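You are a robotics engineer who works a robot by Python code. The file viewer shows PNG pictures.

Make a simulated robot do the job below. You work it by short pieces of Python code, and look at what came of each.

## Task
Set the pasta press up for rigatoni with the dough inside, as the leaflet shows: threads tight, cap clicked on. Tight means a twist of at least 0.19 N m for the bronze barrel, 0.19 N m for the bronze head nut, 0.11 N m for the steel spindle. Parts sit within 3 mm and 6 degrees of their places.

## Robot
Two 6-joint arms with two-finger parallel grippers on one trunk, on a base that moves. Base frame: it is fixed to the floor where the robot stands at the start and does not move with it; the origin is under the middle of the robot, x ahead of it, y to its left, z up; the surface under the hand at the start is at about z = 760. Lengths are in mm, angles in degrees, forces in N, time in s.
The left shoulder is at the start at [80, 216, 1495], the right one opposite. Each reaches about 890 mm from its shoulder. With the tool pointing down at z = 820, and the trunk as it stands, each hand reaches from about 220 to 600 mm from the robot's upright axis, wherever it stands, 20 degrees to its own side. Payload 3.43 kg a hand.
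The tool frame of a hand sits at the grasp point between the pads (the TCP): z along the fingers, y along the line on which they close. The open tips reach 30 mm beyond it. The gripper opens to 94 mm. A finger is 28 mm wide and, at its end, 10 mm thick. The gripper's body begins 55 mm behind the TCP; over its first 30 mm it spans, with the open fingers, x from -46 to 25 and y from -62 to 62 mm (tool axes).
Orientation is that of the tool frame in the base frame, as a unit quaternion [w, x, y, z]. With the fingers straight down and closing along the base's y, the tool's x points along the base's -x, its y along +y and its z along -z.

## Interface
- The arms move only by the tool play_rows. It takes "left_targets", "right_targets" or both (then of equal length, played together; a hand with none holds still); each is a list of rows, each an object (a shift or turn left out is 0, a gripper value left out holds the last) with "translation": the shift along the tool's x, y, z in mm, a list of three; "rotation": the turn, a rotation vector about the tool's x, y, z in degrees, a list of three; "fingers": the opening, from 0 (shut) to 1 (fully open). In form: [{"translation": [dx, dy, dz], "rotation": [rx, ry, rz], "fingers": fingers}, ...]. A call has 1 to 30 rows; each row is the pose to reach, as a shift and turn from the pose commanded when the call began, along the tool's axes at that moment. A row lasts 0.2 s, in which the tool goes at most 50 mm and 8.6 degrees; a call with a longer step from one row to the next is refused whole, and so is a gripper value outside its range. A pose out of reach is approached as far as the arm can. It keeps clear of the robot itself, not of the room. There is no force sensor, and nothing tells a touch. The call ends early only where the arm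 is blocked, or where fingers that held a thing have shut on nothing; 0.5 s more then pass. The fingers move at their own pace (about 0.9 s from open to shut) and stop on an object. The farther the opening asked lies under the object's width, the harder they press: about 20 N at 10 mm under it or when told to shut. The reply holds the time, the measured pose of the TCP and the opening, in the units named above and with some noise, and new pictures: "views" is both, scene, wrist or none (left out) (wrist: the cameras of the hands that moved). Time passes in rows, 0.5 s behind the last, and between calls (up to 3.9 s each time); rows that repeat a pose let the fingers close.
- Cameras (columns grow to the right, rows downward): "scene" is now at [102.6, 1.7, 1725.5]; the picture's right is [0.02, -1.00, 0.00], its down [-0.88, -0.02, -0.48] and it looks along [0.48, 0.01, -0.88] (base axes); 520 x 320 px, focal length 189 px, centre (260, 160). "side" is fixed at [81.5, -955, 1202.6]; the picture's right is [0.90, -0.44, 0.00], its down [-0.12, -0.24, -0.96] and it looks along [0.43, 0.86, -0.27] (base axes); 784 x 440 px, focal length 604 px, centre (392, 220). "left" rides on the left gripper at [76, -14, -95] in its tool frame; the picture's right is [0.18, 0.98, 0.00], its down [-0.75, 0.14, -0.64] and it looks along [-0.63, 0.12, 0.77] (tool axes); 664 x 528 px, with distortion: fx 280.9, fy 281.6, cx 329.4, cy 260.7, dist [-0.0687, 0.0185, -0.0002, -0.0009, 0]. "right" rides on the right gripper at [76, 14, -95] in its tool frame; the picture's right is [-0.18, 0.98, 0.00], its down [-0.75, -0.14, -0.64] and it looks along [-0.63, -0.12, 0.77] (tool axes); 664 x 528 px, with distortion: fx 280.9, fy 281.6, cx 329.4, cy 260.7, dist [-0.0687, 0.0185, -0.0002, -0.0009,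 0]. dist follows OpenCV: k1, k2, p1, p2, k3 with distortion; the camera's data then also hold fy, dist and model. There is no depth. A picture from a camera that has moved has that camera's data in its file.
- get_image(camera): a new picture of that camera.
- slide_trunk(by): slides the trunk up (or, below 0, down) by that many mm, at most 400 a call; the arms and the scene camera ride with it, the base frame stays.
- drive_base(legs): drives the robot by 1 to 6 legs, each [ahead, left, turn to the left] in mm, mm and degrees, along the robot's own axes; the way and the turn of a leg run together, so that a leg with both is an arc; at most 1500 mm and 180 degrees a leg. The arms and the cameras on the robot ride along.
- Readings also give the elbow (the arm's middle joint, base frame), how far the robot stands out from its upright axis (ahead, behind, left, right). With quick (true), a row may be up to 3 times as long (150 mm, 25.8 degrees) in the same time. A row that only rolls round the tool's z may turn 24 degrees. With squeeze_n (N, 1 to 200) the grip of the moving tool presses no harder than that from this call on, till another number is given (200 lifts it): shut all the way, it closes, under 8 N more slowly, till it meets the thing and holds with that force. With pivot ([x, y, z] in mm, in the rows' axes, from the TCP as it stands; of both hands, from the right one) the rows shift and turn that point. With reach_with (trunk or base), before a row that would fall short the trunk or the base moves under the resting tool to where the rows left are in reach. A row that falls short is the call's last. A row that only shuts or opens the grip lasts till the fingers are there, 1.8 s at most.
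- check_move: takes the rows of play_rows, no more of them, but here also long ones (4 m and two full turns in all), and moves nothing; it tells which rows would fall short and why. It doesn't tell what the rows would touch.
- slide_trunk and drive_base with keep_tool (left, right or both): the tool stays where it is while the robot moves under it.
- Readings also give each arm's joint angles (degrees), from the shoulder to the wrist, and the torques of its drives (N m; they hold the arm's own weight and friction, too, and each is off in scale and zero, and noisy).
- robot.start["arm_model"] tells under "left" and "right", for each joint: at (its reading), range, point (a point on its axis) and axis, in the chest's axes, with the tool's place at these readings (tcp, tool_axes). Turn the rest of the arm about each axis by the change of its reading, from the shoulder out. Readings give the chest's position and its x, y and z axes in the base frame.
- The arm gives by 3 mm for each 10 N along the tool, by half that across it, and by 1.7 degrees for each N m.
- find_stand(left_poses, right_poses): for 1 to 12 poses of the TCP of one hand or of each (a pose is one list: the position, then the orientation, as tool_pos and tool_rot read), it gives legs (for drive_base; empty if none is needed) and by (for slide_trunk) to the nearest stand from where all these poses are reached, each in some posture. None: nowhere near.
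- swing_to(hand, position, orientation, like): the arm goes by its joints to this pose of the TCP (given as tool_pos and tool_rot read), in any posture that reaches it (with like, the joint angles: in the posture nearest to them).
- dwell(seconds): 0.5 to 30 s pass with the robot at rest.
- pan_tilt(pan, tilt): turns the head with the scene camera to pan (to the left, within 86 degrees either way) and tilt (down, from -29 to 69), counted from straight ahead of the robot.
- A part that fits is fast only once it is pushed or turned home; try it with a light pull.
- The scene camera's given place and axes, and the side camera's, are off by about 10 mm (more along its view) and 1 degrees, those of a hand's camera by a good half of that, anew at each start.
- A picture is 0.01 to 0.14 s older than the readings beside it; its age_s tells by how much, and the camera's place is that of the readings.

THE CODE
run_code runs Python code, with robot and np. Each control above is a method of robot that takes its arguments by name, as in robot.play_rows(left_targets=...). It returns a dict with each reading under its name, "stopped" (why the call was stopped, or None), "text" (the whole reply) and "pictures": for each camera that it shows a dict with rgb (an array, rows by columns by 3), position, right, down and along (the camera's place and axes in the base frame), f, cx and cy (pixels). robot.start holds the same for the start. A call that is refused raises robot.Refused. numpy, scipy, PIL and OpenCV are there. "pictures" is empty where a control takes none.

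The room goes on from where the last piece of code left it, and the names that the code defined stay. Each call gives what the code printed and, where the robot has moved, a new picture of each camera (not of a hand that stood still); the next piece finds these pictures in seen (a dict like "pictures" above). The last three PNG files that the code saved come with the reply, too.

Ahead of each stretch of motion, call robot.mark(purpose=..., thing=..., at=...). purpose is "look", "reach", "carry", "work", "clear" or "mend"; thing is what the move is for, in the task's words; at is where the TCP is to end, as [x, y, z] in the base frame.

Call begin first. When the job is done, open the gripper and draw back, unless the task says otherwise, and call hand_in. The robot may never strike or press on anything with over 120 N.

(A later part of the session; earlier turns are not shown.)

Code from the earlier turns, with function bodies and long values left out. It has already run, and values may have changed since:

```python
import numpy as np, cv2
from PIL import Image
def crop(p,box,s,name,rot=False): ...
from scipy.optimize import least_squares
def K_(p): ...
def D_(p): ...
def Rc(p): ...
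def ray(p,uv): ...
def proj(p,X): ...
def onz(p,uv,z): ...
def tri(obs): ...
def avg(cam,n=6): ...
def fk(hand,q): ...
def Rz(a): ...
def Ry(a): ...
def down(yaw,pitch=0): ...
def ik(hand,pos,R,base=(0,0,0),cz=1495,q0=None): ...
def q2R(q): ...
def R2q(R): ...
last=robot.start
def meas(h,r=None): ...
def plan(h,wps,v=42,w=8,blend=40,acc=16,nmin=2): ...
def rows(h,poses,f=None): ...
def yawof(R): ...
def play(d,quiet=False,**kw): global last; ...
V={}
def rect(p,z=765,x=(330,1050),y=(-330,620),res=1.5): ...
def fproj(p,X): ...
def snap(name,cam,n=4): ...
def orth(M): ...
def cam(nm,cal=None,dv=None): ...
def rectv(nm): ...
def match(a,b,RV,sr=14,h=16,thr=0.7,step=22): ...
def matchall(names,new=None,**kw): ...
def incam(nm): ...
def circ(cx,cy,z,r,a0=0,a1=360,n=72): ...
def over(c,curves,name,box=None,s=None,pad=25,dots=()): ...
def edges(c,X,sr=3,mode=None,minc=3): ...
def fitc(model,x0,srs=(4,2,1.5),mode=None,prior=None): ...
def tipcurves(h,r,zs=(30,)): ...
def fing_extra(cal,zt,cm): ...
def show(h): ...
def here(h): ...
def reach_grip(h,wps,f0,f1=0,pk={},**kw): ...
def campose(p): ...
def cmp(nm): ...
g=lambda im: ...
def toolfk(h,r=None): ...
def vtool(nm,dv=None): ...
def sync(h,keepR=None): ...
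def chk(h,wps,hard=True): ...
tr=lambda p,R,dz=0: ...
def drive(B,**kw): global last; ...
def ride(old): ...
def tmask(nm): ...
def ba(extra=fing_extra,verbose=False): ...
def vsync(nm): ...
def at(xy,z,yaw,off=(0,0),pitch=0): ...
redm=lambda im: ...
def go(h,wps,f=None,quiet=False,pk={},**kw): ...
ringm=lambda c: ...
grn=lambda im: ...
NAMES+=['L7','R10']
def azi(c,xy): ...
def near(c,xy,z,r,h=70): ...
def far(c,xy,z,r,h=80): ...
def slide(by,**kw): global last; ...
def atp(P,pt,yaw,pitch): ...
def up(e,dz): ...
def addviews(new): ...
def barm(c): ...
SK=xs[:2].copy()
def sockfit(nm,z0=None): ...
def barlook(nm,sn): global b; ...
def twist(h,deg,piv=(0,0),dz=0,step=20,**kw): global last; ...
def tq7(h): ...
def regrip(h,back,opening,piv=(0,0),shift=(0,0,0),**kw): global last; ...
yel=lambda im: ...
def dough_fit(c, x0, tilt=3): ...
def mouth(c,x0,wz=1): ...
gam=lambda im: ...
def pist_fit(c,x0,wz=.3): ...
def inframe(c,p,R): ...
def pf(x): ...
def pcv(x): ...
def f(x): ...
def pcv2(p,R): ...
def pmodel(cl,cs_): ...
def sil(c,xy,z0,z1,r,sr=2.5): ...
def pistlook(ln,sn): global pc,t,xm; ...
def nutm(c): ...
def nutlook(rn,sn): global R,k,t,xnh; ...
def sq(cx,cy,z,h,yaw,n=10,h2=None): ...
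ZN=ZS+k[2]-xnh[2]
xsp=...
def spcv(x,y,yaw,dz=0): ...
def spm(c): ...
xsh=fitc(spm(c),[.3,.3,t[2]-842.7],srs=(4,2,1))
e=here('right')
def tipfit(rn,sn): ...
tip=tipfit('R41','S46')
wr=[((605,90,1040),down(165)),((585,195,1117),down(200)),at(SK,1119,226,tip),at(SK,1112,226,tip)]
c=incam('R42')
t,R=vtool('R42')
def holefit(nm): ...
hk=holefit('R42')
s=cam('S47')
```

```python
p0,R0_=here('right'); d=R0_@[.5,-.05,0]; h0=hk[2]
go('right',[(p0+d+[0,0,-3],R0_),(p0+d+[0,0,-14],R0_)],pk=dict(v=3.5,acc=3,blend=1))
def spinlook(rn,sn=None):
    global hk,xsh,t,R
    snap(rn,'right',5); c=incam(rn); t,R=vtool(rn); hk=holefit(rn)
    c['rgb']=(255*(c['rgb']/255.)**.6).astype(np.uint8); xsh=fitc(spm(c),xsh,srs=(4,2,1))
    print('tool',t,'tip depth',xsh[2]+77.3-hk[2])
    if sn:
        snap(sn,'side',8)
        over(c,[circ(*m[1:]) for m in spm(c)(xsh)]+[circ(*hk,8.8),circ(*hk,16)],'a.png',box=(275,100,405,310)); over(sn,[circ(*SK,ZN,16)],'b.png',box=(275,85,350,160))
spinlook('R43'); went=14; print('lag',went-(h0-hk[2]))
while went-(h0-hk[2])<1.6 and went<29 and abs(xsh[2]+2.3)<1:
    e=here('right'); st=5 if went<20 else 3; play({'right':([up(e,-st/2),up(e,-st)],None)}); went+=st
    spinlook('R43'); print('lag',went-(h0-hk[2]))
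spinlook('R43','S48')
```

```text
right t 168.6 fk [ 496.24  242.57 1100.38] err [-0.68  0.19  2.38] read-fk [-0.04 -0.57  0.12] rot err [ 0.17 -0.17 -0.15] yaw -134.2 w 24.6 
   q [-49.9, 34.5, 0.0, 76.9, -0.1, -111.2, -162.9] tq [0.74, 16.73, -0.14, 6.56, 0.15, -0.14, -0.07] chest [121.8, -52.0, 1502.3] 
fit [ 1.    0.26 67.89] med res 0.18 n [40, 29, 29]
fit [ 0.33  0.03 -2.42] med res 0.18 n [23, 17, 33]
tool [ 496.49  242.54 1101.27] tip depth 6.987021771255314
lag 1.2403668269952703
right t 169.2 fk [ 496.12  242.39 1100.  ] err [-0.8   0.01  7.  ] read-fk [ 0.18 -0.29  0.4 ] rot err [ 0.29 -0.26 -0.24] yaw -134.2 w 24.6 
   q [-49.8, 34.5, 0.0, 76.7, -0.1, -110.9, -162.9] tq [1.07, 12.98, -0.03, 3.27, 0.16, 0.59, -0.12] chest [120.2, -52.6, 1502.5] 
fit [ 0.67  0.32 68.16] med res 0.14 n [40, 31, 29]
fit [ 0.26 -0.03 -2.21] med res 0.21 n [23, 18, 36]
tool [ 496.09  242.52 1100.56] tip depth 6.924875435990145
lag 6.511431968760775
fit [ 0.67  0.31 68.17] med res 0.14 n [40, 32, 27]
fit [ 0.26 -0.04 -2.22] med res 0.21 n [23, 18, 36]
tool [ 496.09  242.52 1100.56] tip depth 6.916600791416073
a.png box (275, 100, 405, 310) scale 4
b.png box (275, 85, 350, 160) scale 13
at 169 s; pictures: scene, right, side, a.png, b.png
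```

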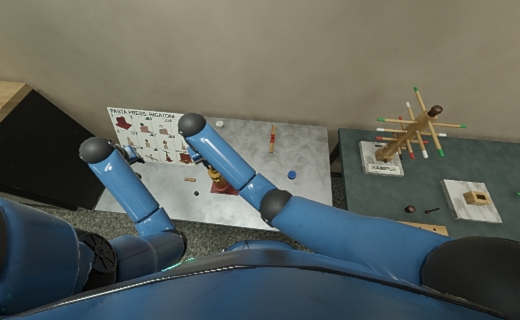

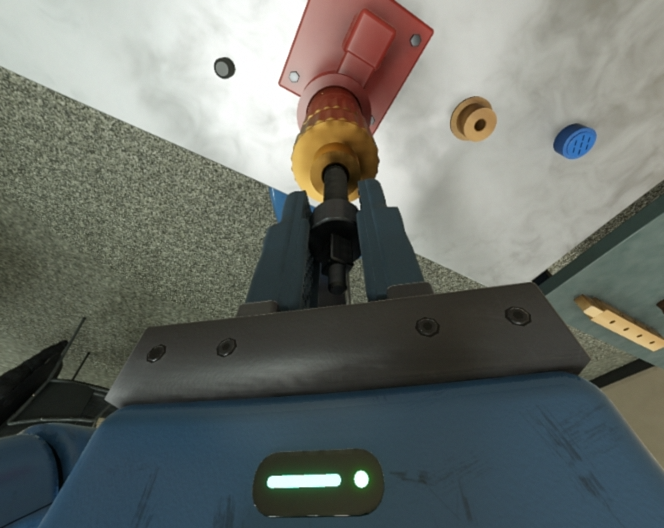

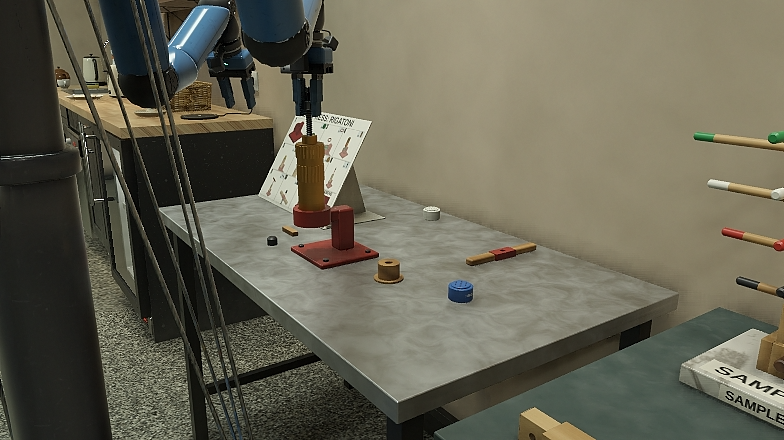

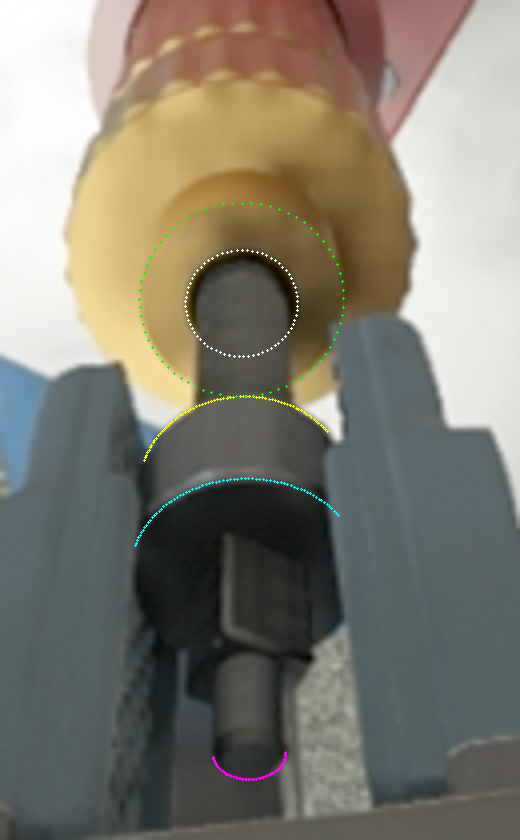

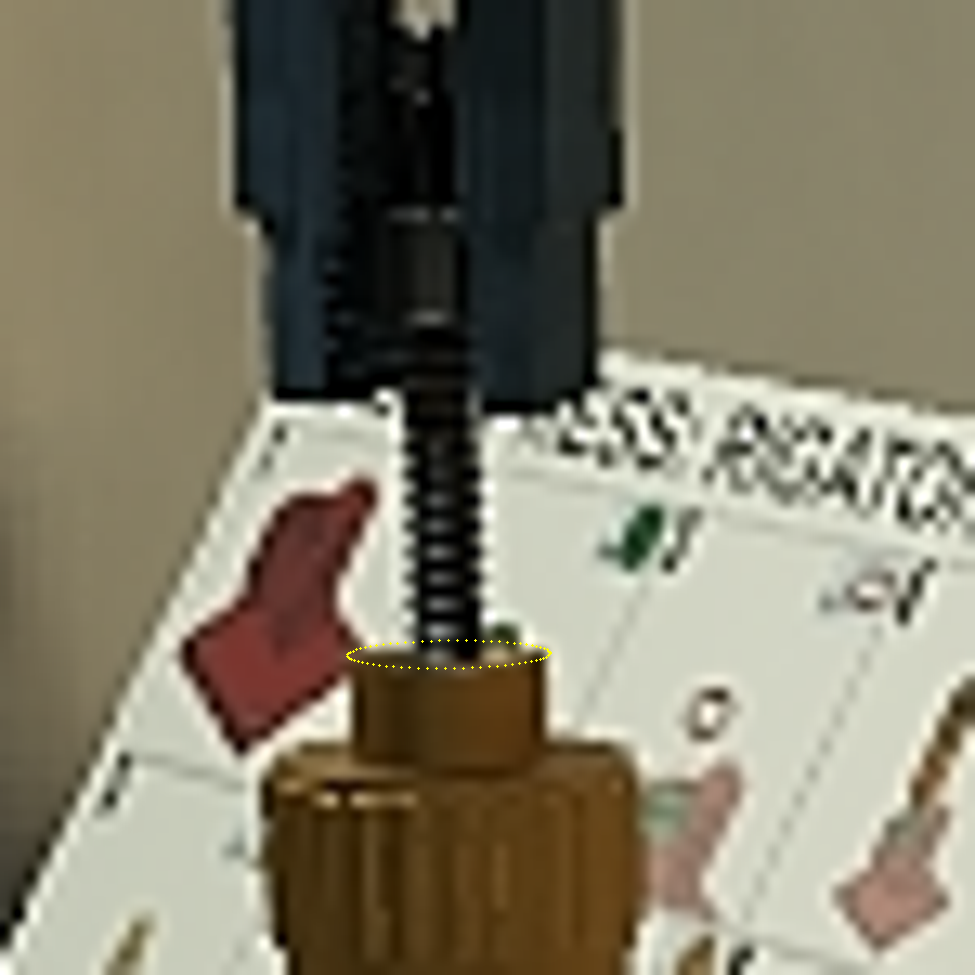

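```python
robot.mark(purpose='work',thing='steel spindle',at=[497,242,1086])
os_=np.array([.5,.2])
twist('right',327,os_,.5,step=22); tot=327
spinlook('R44','S49')
```

```text
right t 172.8 fk [ 497.34  241.37 1097.11] err [ 0.22 -0.78  4.61] read-fk [-0.74  0.23 -0.21] rot err [ 0.28 -0.23  0.16] yaw -100.8 w 24.5 
   q [-49.8, 34.3, 0.0, 76.4, -0.1, -110.4, 163.7] tq [-0.54, 15.81, 0.06, 5.29, 0.34, 0.26, 0.0] chest [121.8, -53.3, 1503.4] 
right joints allow a turn about the tool's z of: [0.0, -330.0]
fit [ 0.54  0.18 64.09] med res 0.15 n [40, 35, 29]
fit [ 0.39  0.11 -2.93] med res 0.19 n [23, 21, 36]
tool [ 496.83  241.58 1096.86] tip depth 10.279178105159346
a.png box (275, 100, 405, 310) scale 4
b.png box (275, 85, 350, 160) scale 13
at 173 s; pictures: scene, right, side, a.png, b.png
```

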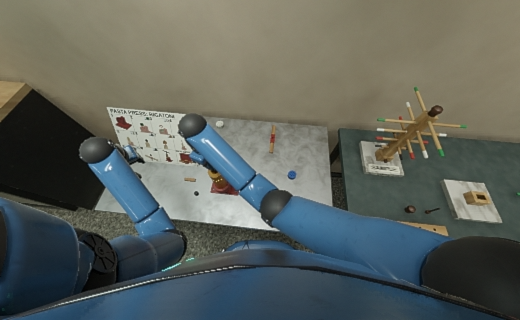

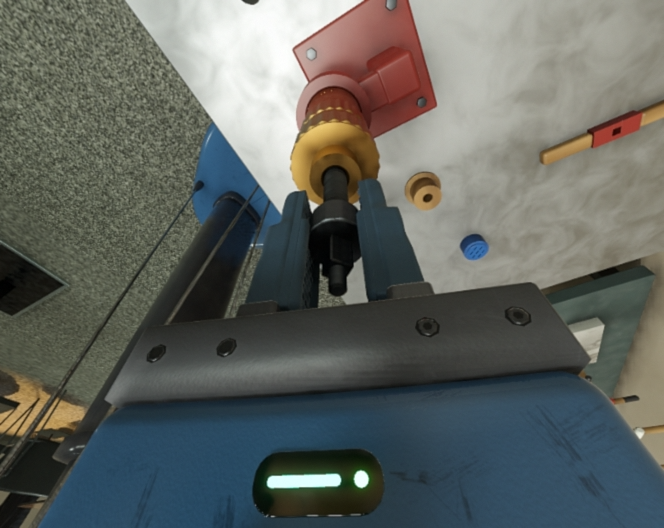

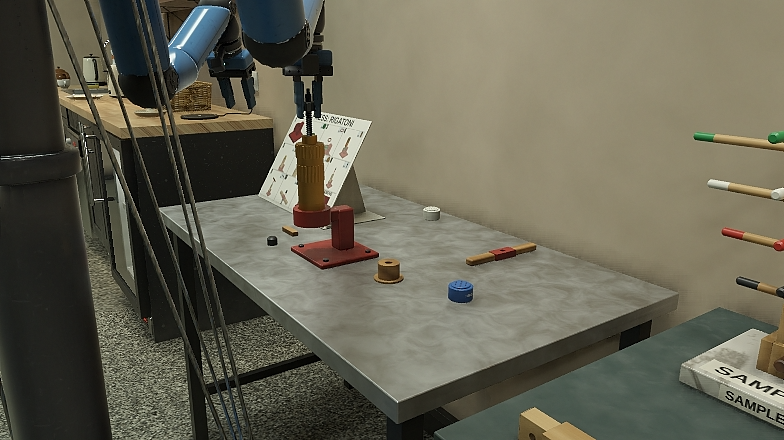

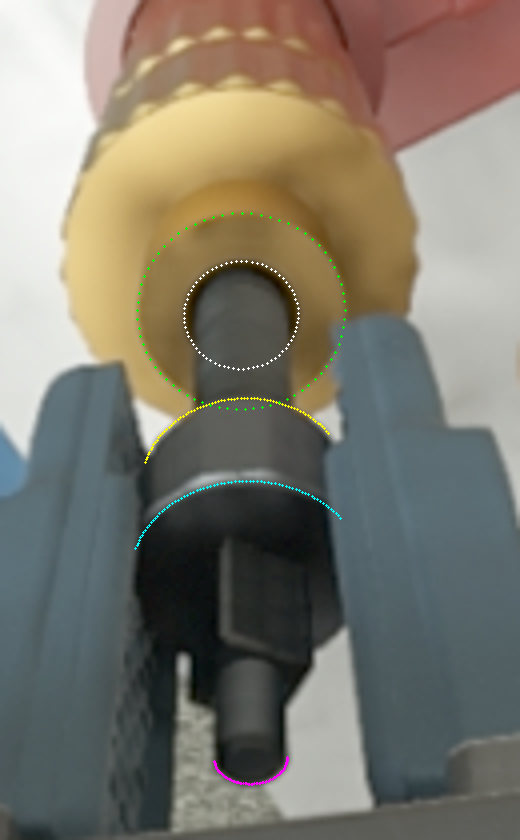

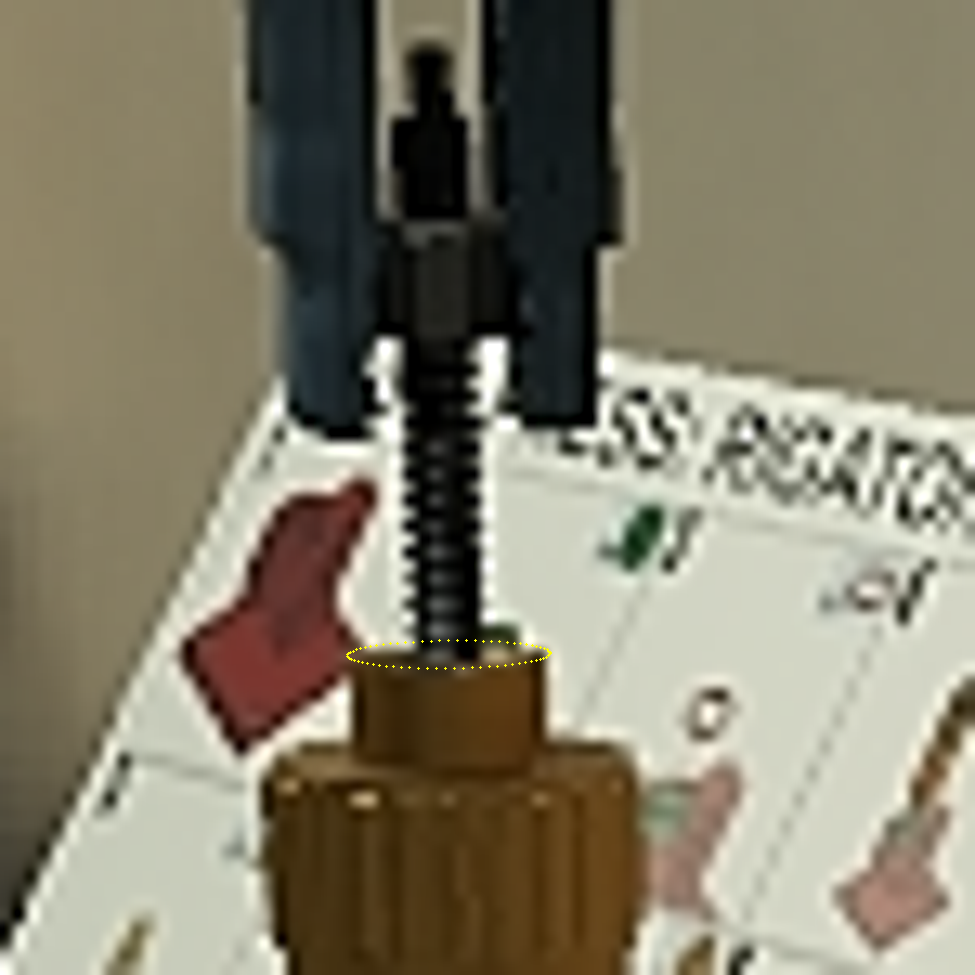

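```python
def stroke(parts,shift=(0,0,0),back=327):
    global tot,xsh
    regrip('right',back,40,os_,shift,squeeze_n=14)
    for a in parts:
        twist('right',a,os_,a/90,step=22); tot+=a
        if tq7('right')>.11 or last['stopped']: return True
    return False
tight=stroke([327],(0,0,2.5))
xsh[2]=-3.5; spinlook('R45')
if not tight:
    tight=stroke([52,180,95]); spinlook('R46','S50')
print(tot,tight)
```

```text
right t 179.1 fk [ 495.89  241.42 1095.49] err [-1.03 -0.96  0.49] read-fk [ 1.11 -0.62  0.61] rot err [-0.09  0.25  0.16] yaw -133.8 w 24.7 
   q [-49.8, 34.3, 0.0, 76.1, 0.2, -110.6, -163.2] tq [1.17, 20.19, 0.01, 8.05, -0.12, 0.16, -0.04] chest [121.9, -52.1, 1503.7] 
right t 182.7 fk [ 496.98  240.98 1091.92] err [-0.13 -1.17  0.56] read-fk [-0.38  0.82 -0.22] rot err [-0.05 -0.07 -0.04] yaw -101.0 w 24.7 
   q [-49.8, 34.0, 0.0, 76.0, -0.1, -110.0, 163.9] tq [0.14, 18.87, -0.13, 8.21, 0.16, -0.15, 0.01] chest [122.4, -51.9, 1503.7] 
right joints allow a turn about the tool's z of: [0.0, -330.0]
fit [ 0.88  0.26 59.13] med res 0.11 n [40, 34, 28]
fit [ 0.61  0.18 -4.38] med res 0.17 n [22, 19, 36]
tool [ 496.83  241.17 1092.33] tip depth 13.789342195347913
right t 188.6 fk [ 497.01  241.66 1093.44] err [ 0.1  -0.72  2.08] read-fk [ 0.29  0.74 -1.04] rot err [ 0.    0.21 -0.13] yaw -134.1 w 24.5 
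   q [-49.7, 34.3, 0.0, 75.7, 0.2, -110.1, -163.0] tq [0.75, 18.25, -0.05, 7.41, -0.07, 0.03, -0.01] chest [121.8, -52.3, 1503.8] 
right t 189.8 fk [ 496.    242.34 1092.43] err [-0.93 -0.52  1.64] read-fk [ 1.2  -0.04 -0.73] rot err [0.13 0.05 0.03] yaw 174.0 w 24.5 
   q [-49.9, 34.1, 0.0, 75.9, 0.1, -109.9, -111.0] tq [0.08, 17.14, -0.18, 7.22, 0.25, -0.3, 0.03] chest [122.4, -52.0, 1503.8] 
right joints allow a turn about the tool's z of: [280.0, -60.0]
right t 192.1 fk [ 497.78  241.83 1090.3 ] err [-0.11 -0.52  1.51] read-fk [ 0.72  0.27 -0.2 ] rot err [ 0.13  0.05 -0.07] yaw -6.1 w 24.5 
   q [-49.7, 34.1, 0.0, 75.5, 0.1, -109.5, 68.9] tq [0.06, 17.17, -0.13, 7.18, 0.37, -0.32, 0.04] chest [122.3, -52.1, 1503.8] 
right joints allow a turn about the tool's z of: [100.0, -240.0]
right t 193.6 fk [ 497.26  241.47 1089.51] err [ 0.14 -0.68  1.77] read-fk [-0.36 -0.47 -0.61] rot err [ 0.14 -0.16 -0.04] yaw -101.0 w 24.5 
   q [-49.8, 33.9, 0.0, 75.7, -0.1, -109.4, 163.9] tq [-0.08, 17.13, -0.07, 6.92, 0.26, -0.3, 0.0] chest [122.3, -52.1, 1503.8] 
right joints allow a turn about the tool's z of: [0.0, -330.0]
fit [ 0.41  0.18 56.4 ] med res 0.15 n [40, 34, 27]
fit [ 0.23  0.17 -3.49] med res 0.18 n [23, 18, 36]
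tool [ 497.35  241.38 1089.12] tip depth 17.41049408392334
a.png box (275, 100, 405, 310) scale 4
b.png box (275, 85, 350, 160) scale 13
981 False
at 194 s; pictures: scene, right, side, a.png, b.png
```

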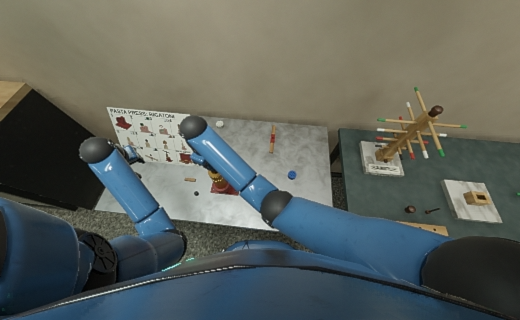

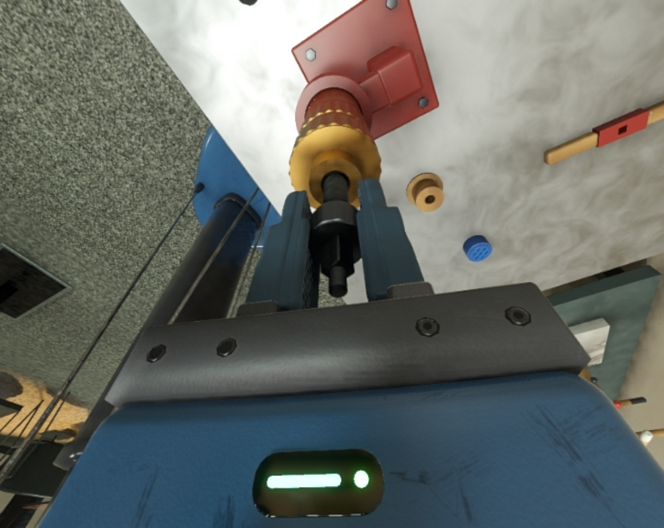

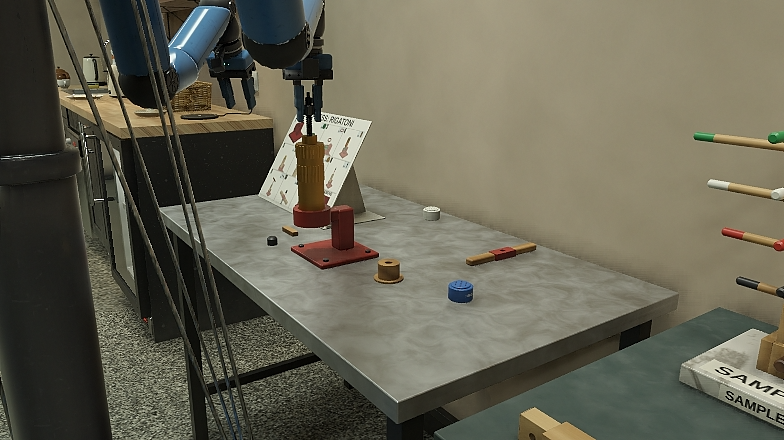

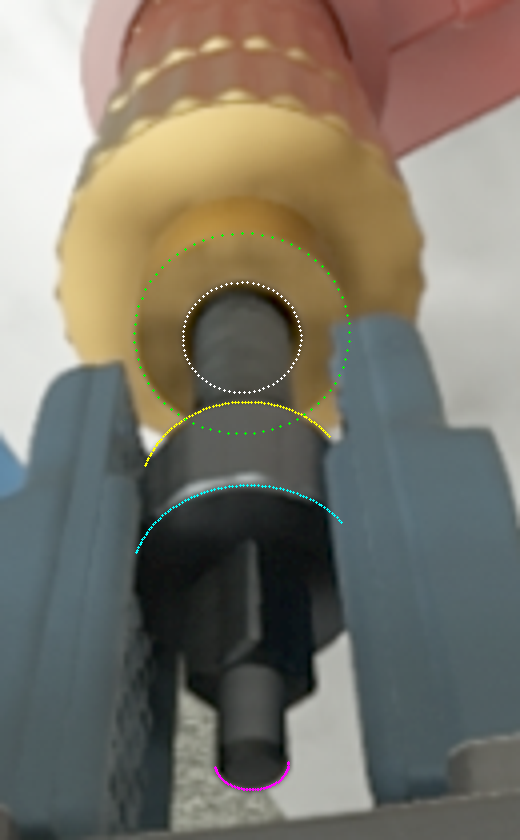

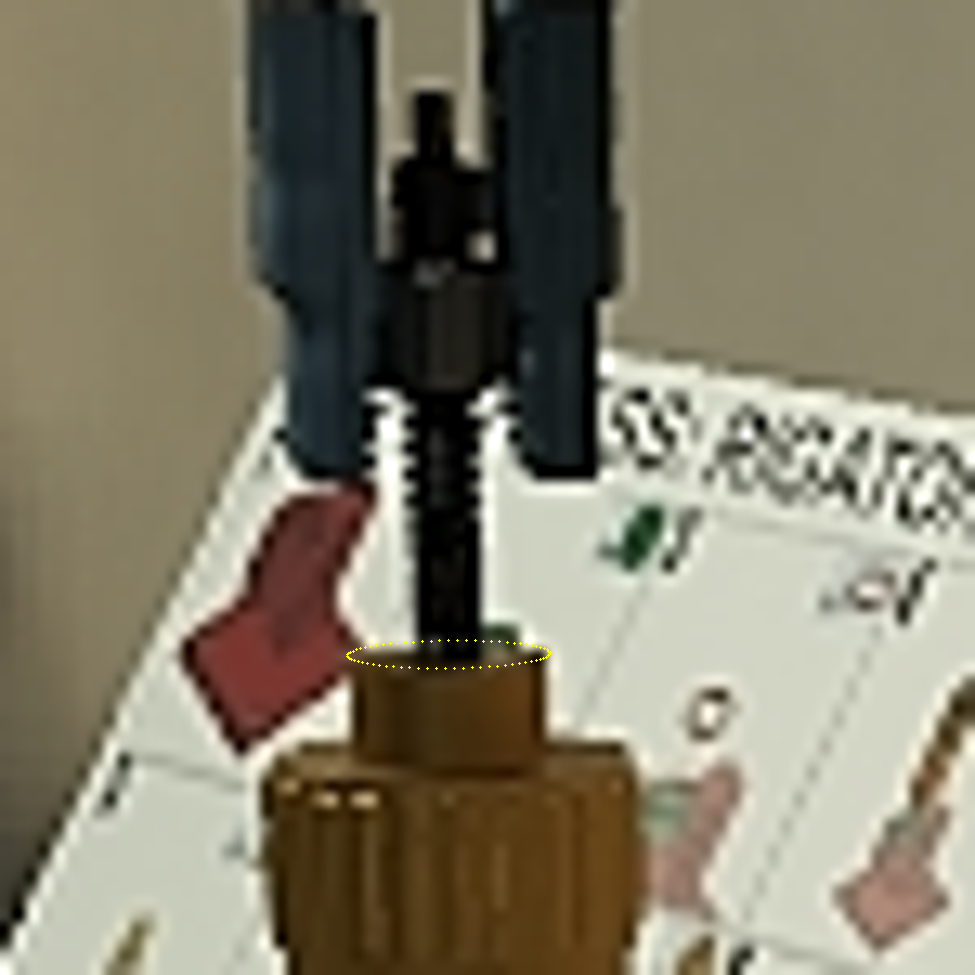

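```python
tight=stroke([88,180,59]); spinlook('R47','S51')
print(tot,tight)
```

```text
right t 199.3 fk [ 496.74  241.14 1088.66] err [-0.18 -1.24  0.93] read-fk [-0.14 -0.14 -0.26] rot err [-0.18  0.3   0.16] yaw -133.8 w 24.7 
   q [-49.7, 34.1, 0.0, 75.2, 0.2, -109.6, -163.3] tq [1.09, 19.97, 0.0, 7.64, -0.03, 0.17, -0.03] chest [121.9, -52.1, 1503.7] 
right t 200.7 fk [ 496.52  242.81 1088.3 ] err [-0.65 -0.28  1.54] read-fk [-0.42 -0.21 -0.8 ] rot err [ 0.05 -0.14  0.06] yaw 138.1 w 24.7 
   q [-49.9, 34.1, 0.0, 75.1, -0.1, -109.1, -75.1] tq [1.23, 18.81, -0.04, 7.15, -0.15, 0.12, 0.0] chest [121.7, -52.1, 1503.8] 
right joints allow a turn about the tool's z of: [240.0, -90.0]
right t 203.0 fk [ 498.06  241.68 1086.1 ] err [ 0.42 -0.44  1.35] read-fk [ 0.24 -1.88 -0.6 ] rot err [ 0.01  0.01 -0.1 ] yaw -42.1 w 24.7 
   q [-49.7, 34.0, 0.0, 74.9, 0.0, -108.9, 104.9] tq [-0.06, 17.44, -0.05, 7.15, 0.35, -0.25, 0.0] chest [122.3, -52.2, 1503.8] 
right joints allow a turn about the tool's z of: [60.0, -270.0]
right t 204.3 fk [ 496.59  240.83 1084.86] err [-0.52 -1.32  0.76] read-fk [ 1.71  1.57 -0.16] rot err [-0.    0.01 -0.11] yaw -101.1 w 24.7 
   q [-49.8, 33.7, 0.0, 75.2, 0.0, -108.9, 164.0] tq [-0.07, 17.18, 0.0, 6.87, 0.26, -0.31, 0.03] chest [122.3, -52.1, 1503.8] 
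right joints allow a turn about the tool's z of: [0.0, -330.0]
fit [ 0.6   0.28 52.74] med res 0.13 n [40, 33, 27]
fit [ 0.62  0.09 -4.13] med res 0.19 n [22, 21, 36]
tool [ 497.31  241.67 1084.73] tip depth 20.43183802017409
a.png box (275, 100, 405, 310) scale 4
b.png box (275, 85, 350, 160) scale 13
1308 False
at 204 s; pictures: scene, right, side, a.png, b.png
```

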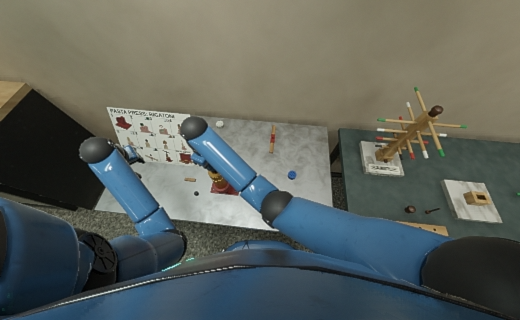

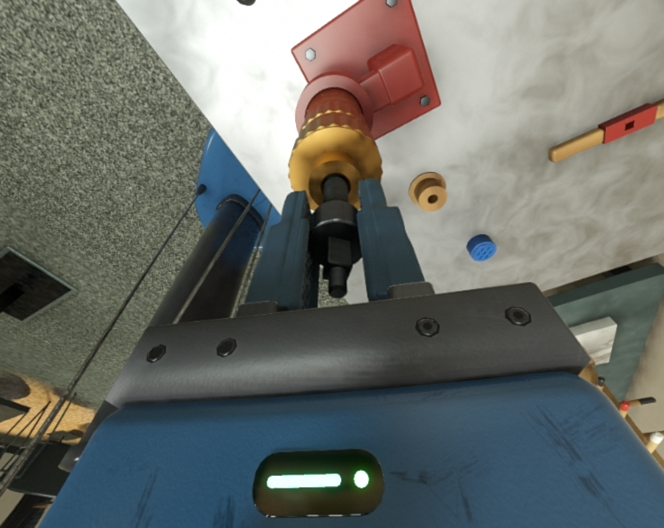

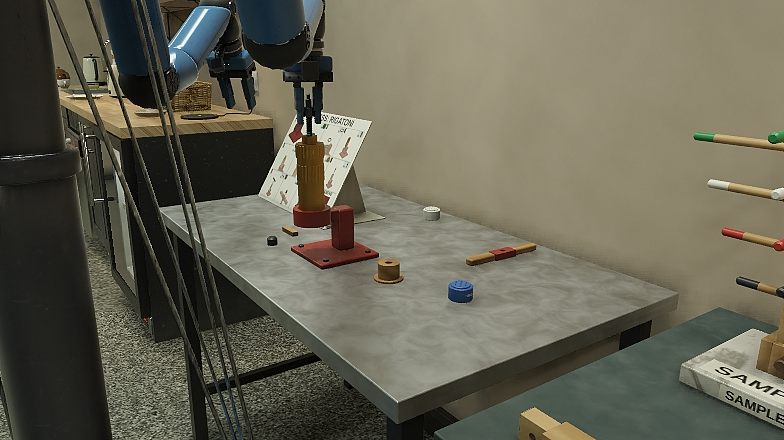

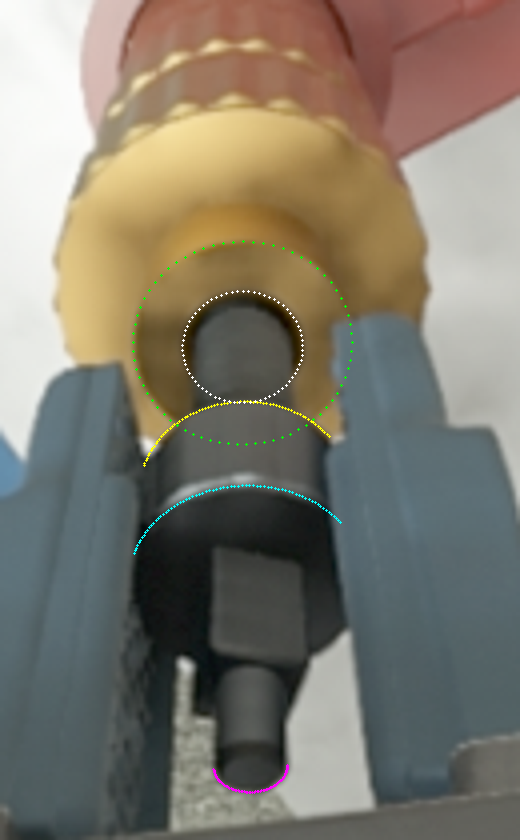

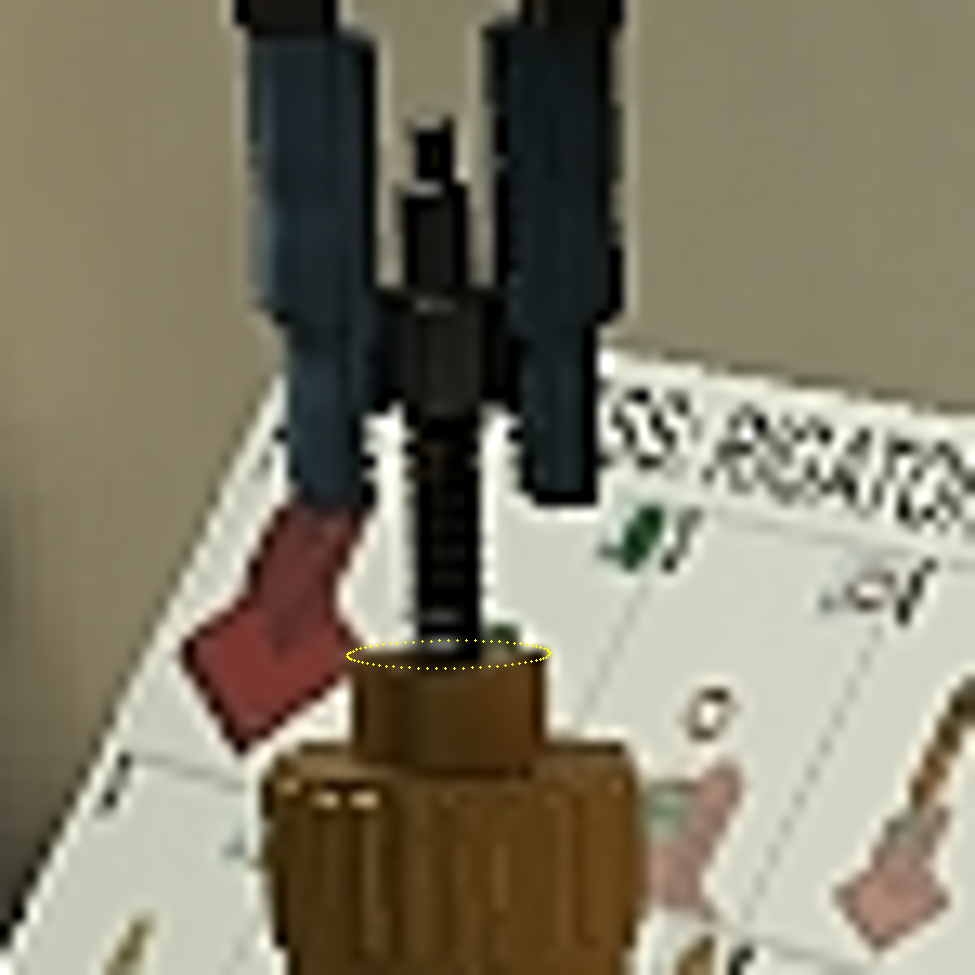

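```python
tight=stroke([114],back=240)
while tq7('right')<.3 and tot<1475 and not last['stopped']:
    a=12 if tq7('right')<.17 else 5
    twist('right',a,os_,0,step=7); tot+=a
print(tot)
spinlook('R48','S52')
```

```text
right t 209.2 fk [ 496.97  242.21 1085.17] err [-0.19 -0.87  1.07] read-fk [0.33 0.09 0.53] rot err [ 0.   -0.21  0.13] yaw 139.1 w 24.6 
   q [-49.9, 33.9, 0.0, 74.9, -0.2, -108.7, -76.2] tq [0.26, 17.57, -0.06, 6.85, 0.21, -0.32, -0.01] chest [122.2, -52.1, 1503.8] 
right t 211.0 fk [ 497.58  241.99 1083.92] err [-0.36 -0.65  1.09] read-fk [0.32 0.31 0.68] rot err [-0.13 -0.03  0.06] yaw 25.1 w 24.6 
   q [-49.8, 34.0, 0.0, 74.5, -0.1, -108.6, 37.8] tq [-0.06, 17.31, 0.04, 7.09, 0.27, -0.29, 0.07] chest [122.3, -52.2, 1503.8] 
right joints allow a turn about the tool's z of: [130.0, -210.0]
right t 211.9 fk [ 496.6   241.7  1083.58] err [-1.34 -0.83  0.75] read-fk [ 0.9   1.4  -0.28] rot err [-0.08  0.04  0.4 ] yaw 13.4 w 24.5 
   q [-49.8, 33.9, 0.0, 74.6, 0.0, -108.6, 49.5] tq [0.65, 17.79, -0.09, 7.29, -0.17, 0.03, 0.11] chest [121.7, -52.3, 1503.7] 
right joints allow a turn about the tool's z of: [120.0, -220.0]
right t 212.9 fk [ 496.64  242.31 1083.99] err [-1.27 -0.11  1.16] read-fk [ 1.16  0.99 -0.79] rot err [-0.04  0.12  0.22] yaw 1.2 w 24.9 
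   q [-49.8, 34.0, 0.0, 74.5, 0.1, -108.6, 61.7] tq [1.27, 18.68, -0.11, 6.91, -0.08, -0.03, 0.2] chest [121.8, -52.2, 1503.7] 
right joints allow a turn about the tool's z of: [110.0, -230.0]
right t 213.6 fk [ 496.71  242.05 1083.55] err [-1.18 -0.31  0.72] read-fk [ 1.29  1.15 -0.45] rot err [-0.01  0.19  0.57] yaw -3.4 w 24.8 
   q [-49.7, 33.9, 0.0, 74.6, 0.2, -108.6, 66.3] tq [1.95, 17.56, -0.09, 7.04, -0.32, -0.19, 0.17] chest [121.5, -51.7, 1503.7] 
right joints allow a turn about the tool's z of: [100.0, -230.0]
right t 214.3 fk [ 497.26  241.99 1083.55] err [-0.61 -0.34  0.71] read-fk [ 1.94  0.51 -0.05] rot err [0.01 0.2  0.45] yaw -8.6 w 25.1 
   q [-49.7, 34.0, 0.0, 74.4, 0.2, -108.5, 71.4] tq [1.52, 17.82, -0.07, 7.34, -0.07, 0.03, 0.15] chest [121.8, -52.3, 1503.8] 
right joints allow a turn about the tool's z of: [100.0, -240.0]
right t 215.1 fk [ 497.51  242.22 1082.26] err [-0.3  -0.01 -0.58] read-fk [1.59 0.18 1.14] rot err [0.15 0.34 0.42] yaw -20.6 w 24.3 
   q [-49.7, 33.8, 0.0, 74.8, 0.4, -108.6, 83.5] tq [2.46, 18.48, -0.08, 7.86, -0.45, -0.21, 0.08] chest [123.2, -51.5, 1502.5] 
right joints allow a turn about the tool's z of: [80.0, -250.0]
right t 216.0 fk [ 497.58  242.24 1082.86] err [-0.14  0.08  0.03] read-fk [1.32 0.26 0.84] rot err [0.25 0.29 0.42] yaw -32.6 w 24.8 
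   q [-49.7, 33.8, 0.0, 74.9, 0.4, -108.6, 95.5] tq [1.06, 18.55, -0.11, 7.84, -0.18, -0.3, 0.09] chest [123.1, -51.7, 1502.5] 
right joints allow a turn about the tool's z of: [70.0, -260.0]
1480
fit [-0.33  0.29 50.83] med res 0.12 n [40, 32, 30]
fit [-0.49  0.18 -3.59] med res 0.19 n [23, 19, 36]
tool [ 497.94  242.27 1082.99] tip depth 22.880130326935564
a.png box (275, 100, 405, 310) scale 4
b.png box (275, 85, 350, 160) scale 13
at 216 s; pictures: scene, right, side, a.png, b.png
```

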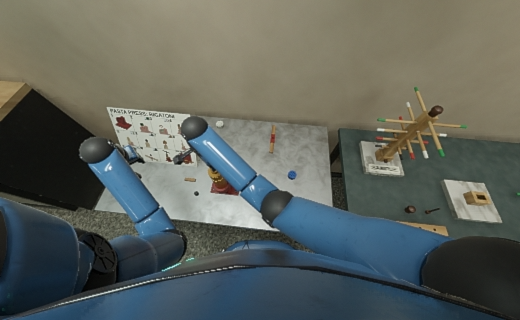

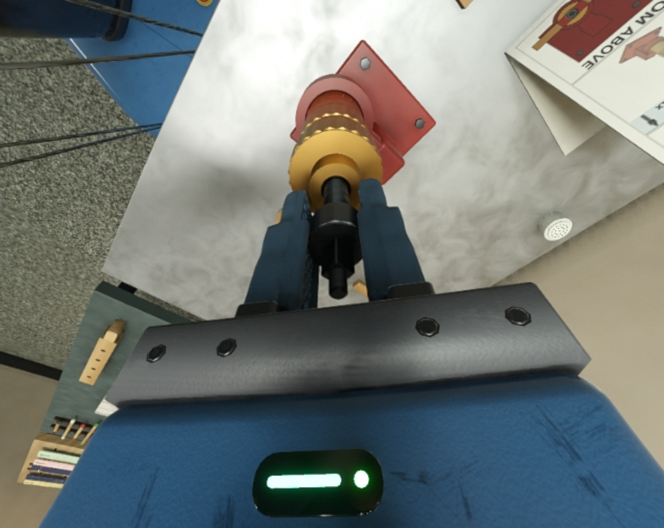

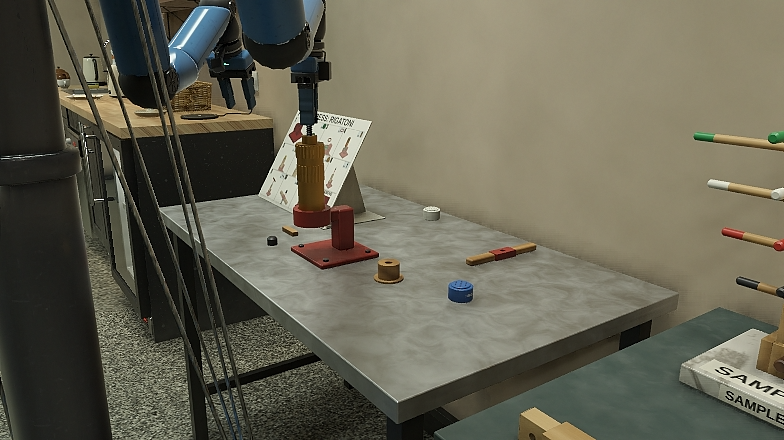

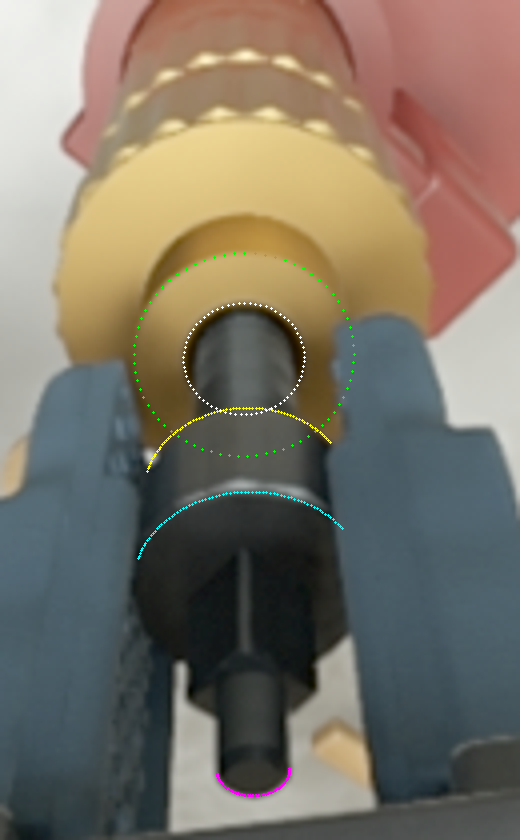

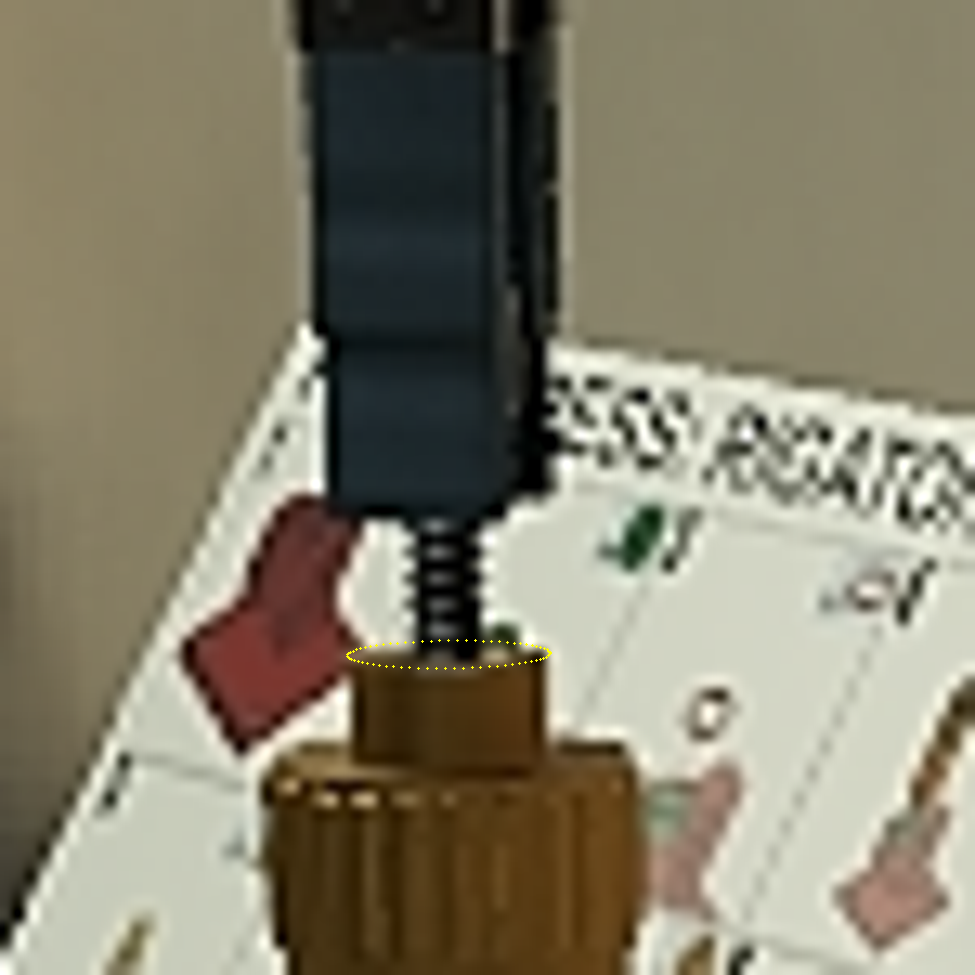

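```python
def lines_fit(model,x0,srs=(2,1.5,1),prior=None,minc=2):
    """model(x) -> list of (camera, A, B) straight edges"""
    x=np.array(x0,float)
    for sr in srs:
        E=[edges(c,A+(B_-A)*np.linspace(.12,.88,12)[:,None],sr,None,minc) for c,A,B_ in model(x)]
        def f(x):
            o=[]
            for (c,A,B_),e in zip(model(x),E):
                if not len(e): continue
                n=np.cross(A-c['position'],B_-c['position']); o.append(ray(c,e)@n/np.linalg.norm(n)*c['f'])
            if prior: o.append(np.atleast_1d(prior(x)))
            return np.concatenate(o)
        s=least_squares(f,x,loss='cauchy',f_scale=.4); x=s.x
    print('lines',x,'med %.2f'%np.median(np.abs(s.fun)),[len(e) for e in E]); return x
def gm(c,g=.55):
    c=dict(c); c['rgb']=(255*(c['rgb']/255.)**g).astype(np.uint8); return c
snap('R48','right',14)
ims=[]
for nm,zc,yw in (('R42',-2.3,7.7),('R47',-4.1,7.7-1308),('R48',-3.6,7.7)):
    c=gm(incam(nm),.45); t,R=vtool(nm); x=fitc(spm(c),[.3,.1,zc],srs=(3,2,1)); P=t+R@x
    cw=gm(cam(nm),.45); cv=[sq(*P[:2],P[2]+.5,4.8,yw),sq(*P[:2],P[2]+16,4.8,yw)]
    over(cw,cv,'t.png',box=(315,228,362,302),s=11); ims.append(np.array(Image.open('t.png')))
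Image.fromarray(np.hstack(ims)).save('a.png')
import os; os.remove('t.png')
```

```text
fit [ 0.2  -0.19 -1.97] med res 0.35 n [19, 21, 36]
t.png box (315, 228, 362, 302) scale 11
fit [ 0.58  0.07 -4.07] med res 0.18 n [22, 20, 36]
t.png box (315, 228, 362, 302) scale 11
fit [-0.56  0.16 -3.48] med res 0.20 n [23, 18, 36]
t.png box (315, 228, 362, 302) scale 11
at 216 s; pictures: a.png
```

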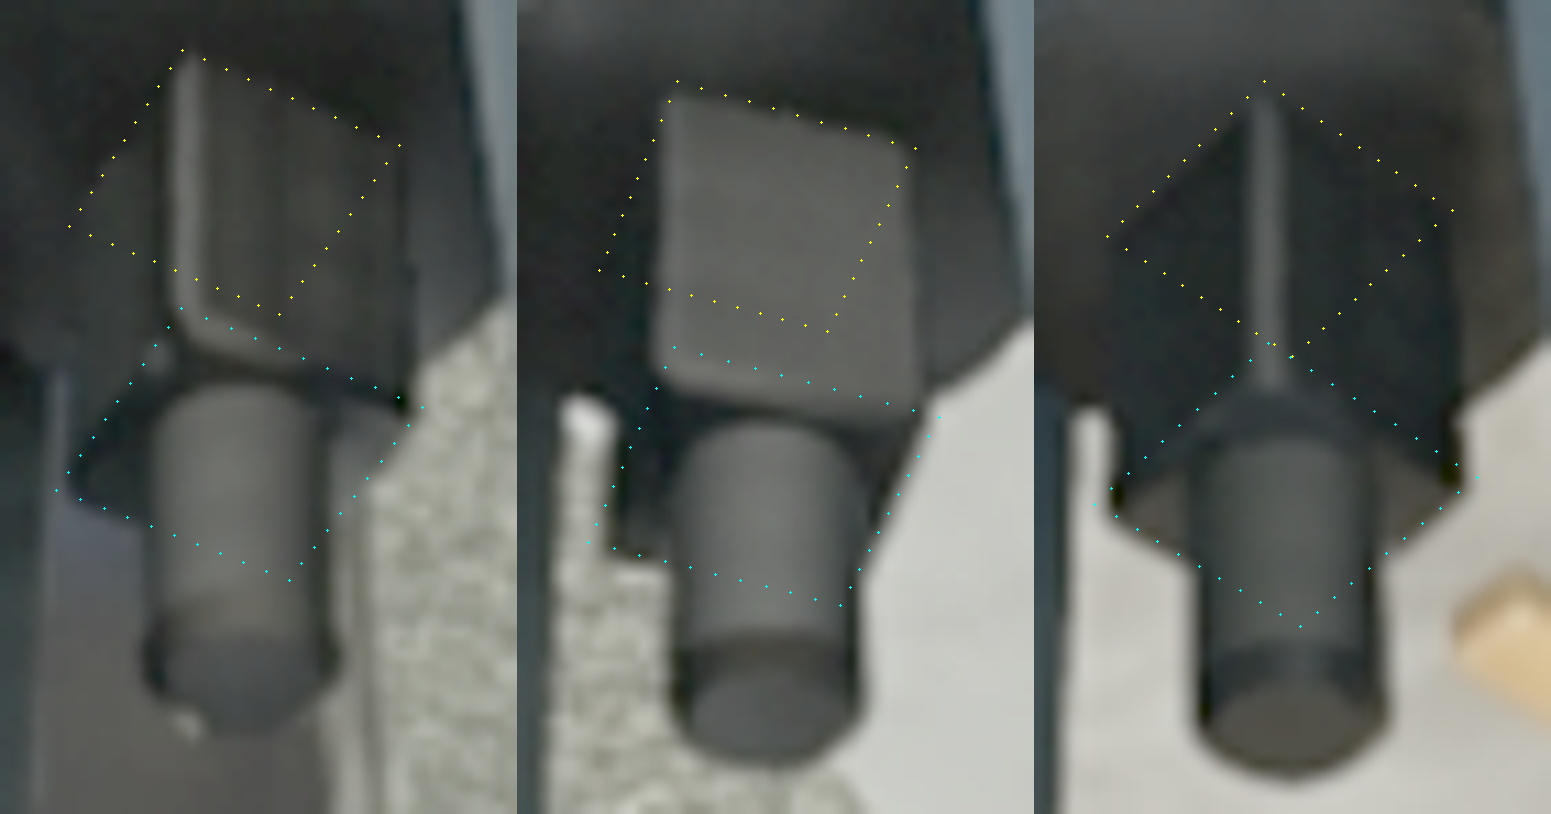

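```python
# which views see handle / cap and at what distance
for nmx,P in [('handle',np.array([871,72,775.])),('cap',np.array([446,381,770.]))]:
    o=[]
    for n in V:
        if n=='tmp' or n[0]=='S': continue
        c_=cam(n); u=fproj(c_,P); d=(P-c_['position'])
        if d@c_['along']>0.5*np.linalg.norm(d) and 0<u[0]<c_['rgb'].shape[1] and 0<u[1]<c_['rgb'].shape[0]: o.append((n,int(np.linalg.norm(d)),n in NAMES))
    print(nmx,sorted(o,key=lambda a:a[1])[:25])
```

```text
handle [('R26', 255, False), ('R25', 285, True), ('L12', 296, False), ('L11', 307, True), ('R11', 384, True), ('R12', 384, False), ('R10', 436, True), ('R2', 511, True), ('R19', 524, False), ('L9', 526, False), ('L10', 526, False), ('R1', 527, True), ('L8', 530, False), ('L7', 536, True), ('R3', 543, True), ('R4', 543, False), ('R22', 561, False), ('R23', 563, False), ('R24', 563, False), ('R38', 576, False), ('L20', 583, False), ('L19', 587, False), ('R27', 588, False), ('R47', 588, False), ('L18', 590, False)]
cap [('L6', 185, False), ('L5', 187, False), ('L4', 227, True), ('L2', 277, True), ('L3', 283, True), ('R8', 307, False), ('R9', 307, False), ('R22', 324, False), ('R7', 332, True), ('R15', 336, False), ('R14', 340, False), ('R19', 356, False), ('R6', 357, True), ('L0', 358, True), ('R13', 359, True), ('R21', 365, False), ('R16', 370, False), ('R18', 371, False), ('L15', 373, False), ('R35', 381, False), ('R38', 386, False), ('R5', 387, True), ('L20', 387, False), ('L14', 389, False), ('L19', 392, False)]
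at 216 s; pictures: none, as the robot has not moved
```

```python
def mosaic(items,name,cols=2,size=520):
    ims=[]
    for nm,P,rad in items:
        c_=cam(nm) if isinstance(nm,str) else nm; u=fproj(c_,P); d=np.linalg.norm(P-c_['position']); h=max(8,int(rad*c_['f']/d*1.2))
        box=(int(u[0])-h,int(u[1])-h,int(u[0])+h,int(u[1])+h); print(nm if isinstance(nm,str) else '',box,'scale %.2f'%(size/2/h))
        ims.append(Image.fromarray(c_['rgb']).crop(box).resize((size,size),Image.BICUBIC))
    W=Image.new('RGB',(cols*size,((len(ims)+cols-1)//cols)*size))
    for i,im in enumerate(ims): W.paste(im,((i%cols)*size,(i//cols)*size))
    W.save(name)
PH=np.array([871,72,775.])
mosaic([(n,PH,120) for n in ['R26','R25','L12','L11','R11','S52']],'a.png',3,480)
mosaic([(n,PH,35) for n in ['R26','R25','L12','L11','R11','S52']],'b.png',3,480)
PC=np.array([446,381,770.])
mosaic([(n,PC,22) for n in ['L6','L5','L4','L2','L3','S52']],'c.png',3,480)
```

```text
R26 (294, 38, 610, 354) scale 1.52
R25 (297, 14, 579, 296) scale 1.70
L12 (-134, 98, 138, 370) scale 1.76
L11 (-101, 64, 161, 326) scale 1.83
R11 (-44, 184, 166, 394) scale 2.29
S52 (435, 187, 563, 315) scale 3.75
R26 (406, 150, 498, 242) scale 5.22
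R25 (397, 114, 479, 196) scale 5.85
L12 (-37, 195, 41, 273) scale 6.15
L11 (-8, 157, 68, 233) scale 6.32
R11 (31, 259, 91, 319) scale 8.00
S52 (481, 233, 517, 269) scale 13.33
L6 (162, 248, 240, 326) scale 6.15
L5 (163, 245, 241, 323) scale 6.15
L4 (198, 206, 262, 270) scale 7.50
L2 (380, 238, 432, 290) scale 9.23
L3 (336, 254, 388, 306) scale 9.23
S52 (261, 229, 283, 251) scale 21.82
at 216 s; pictures: a.png, b.png, c.png
```

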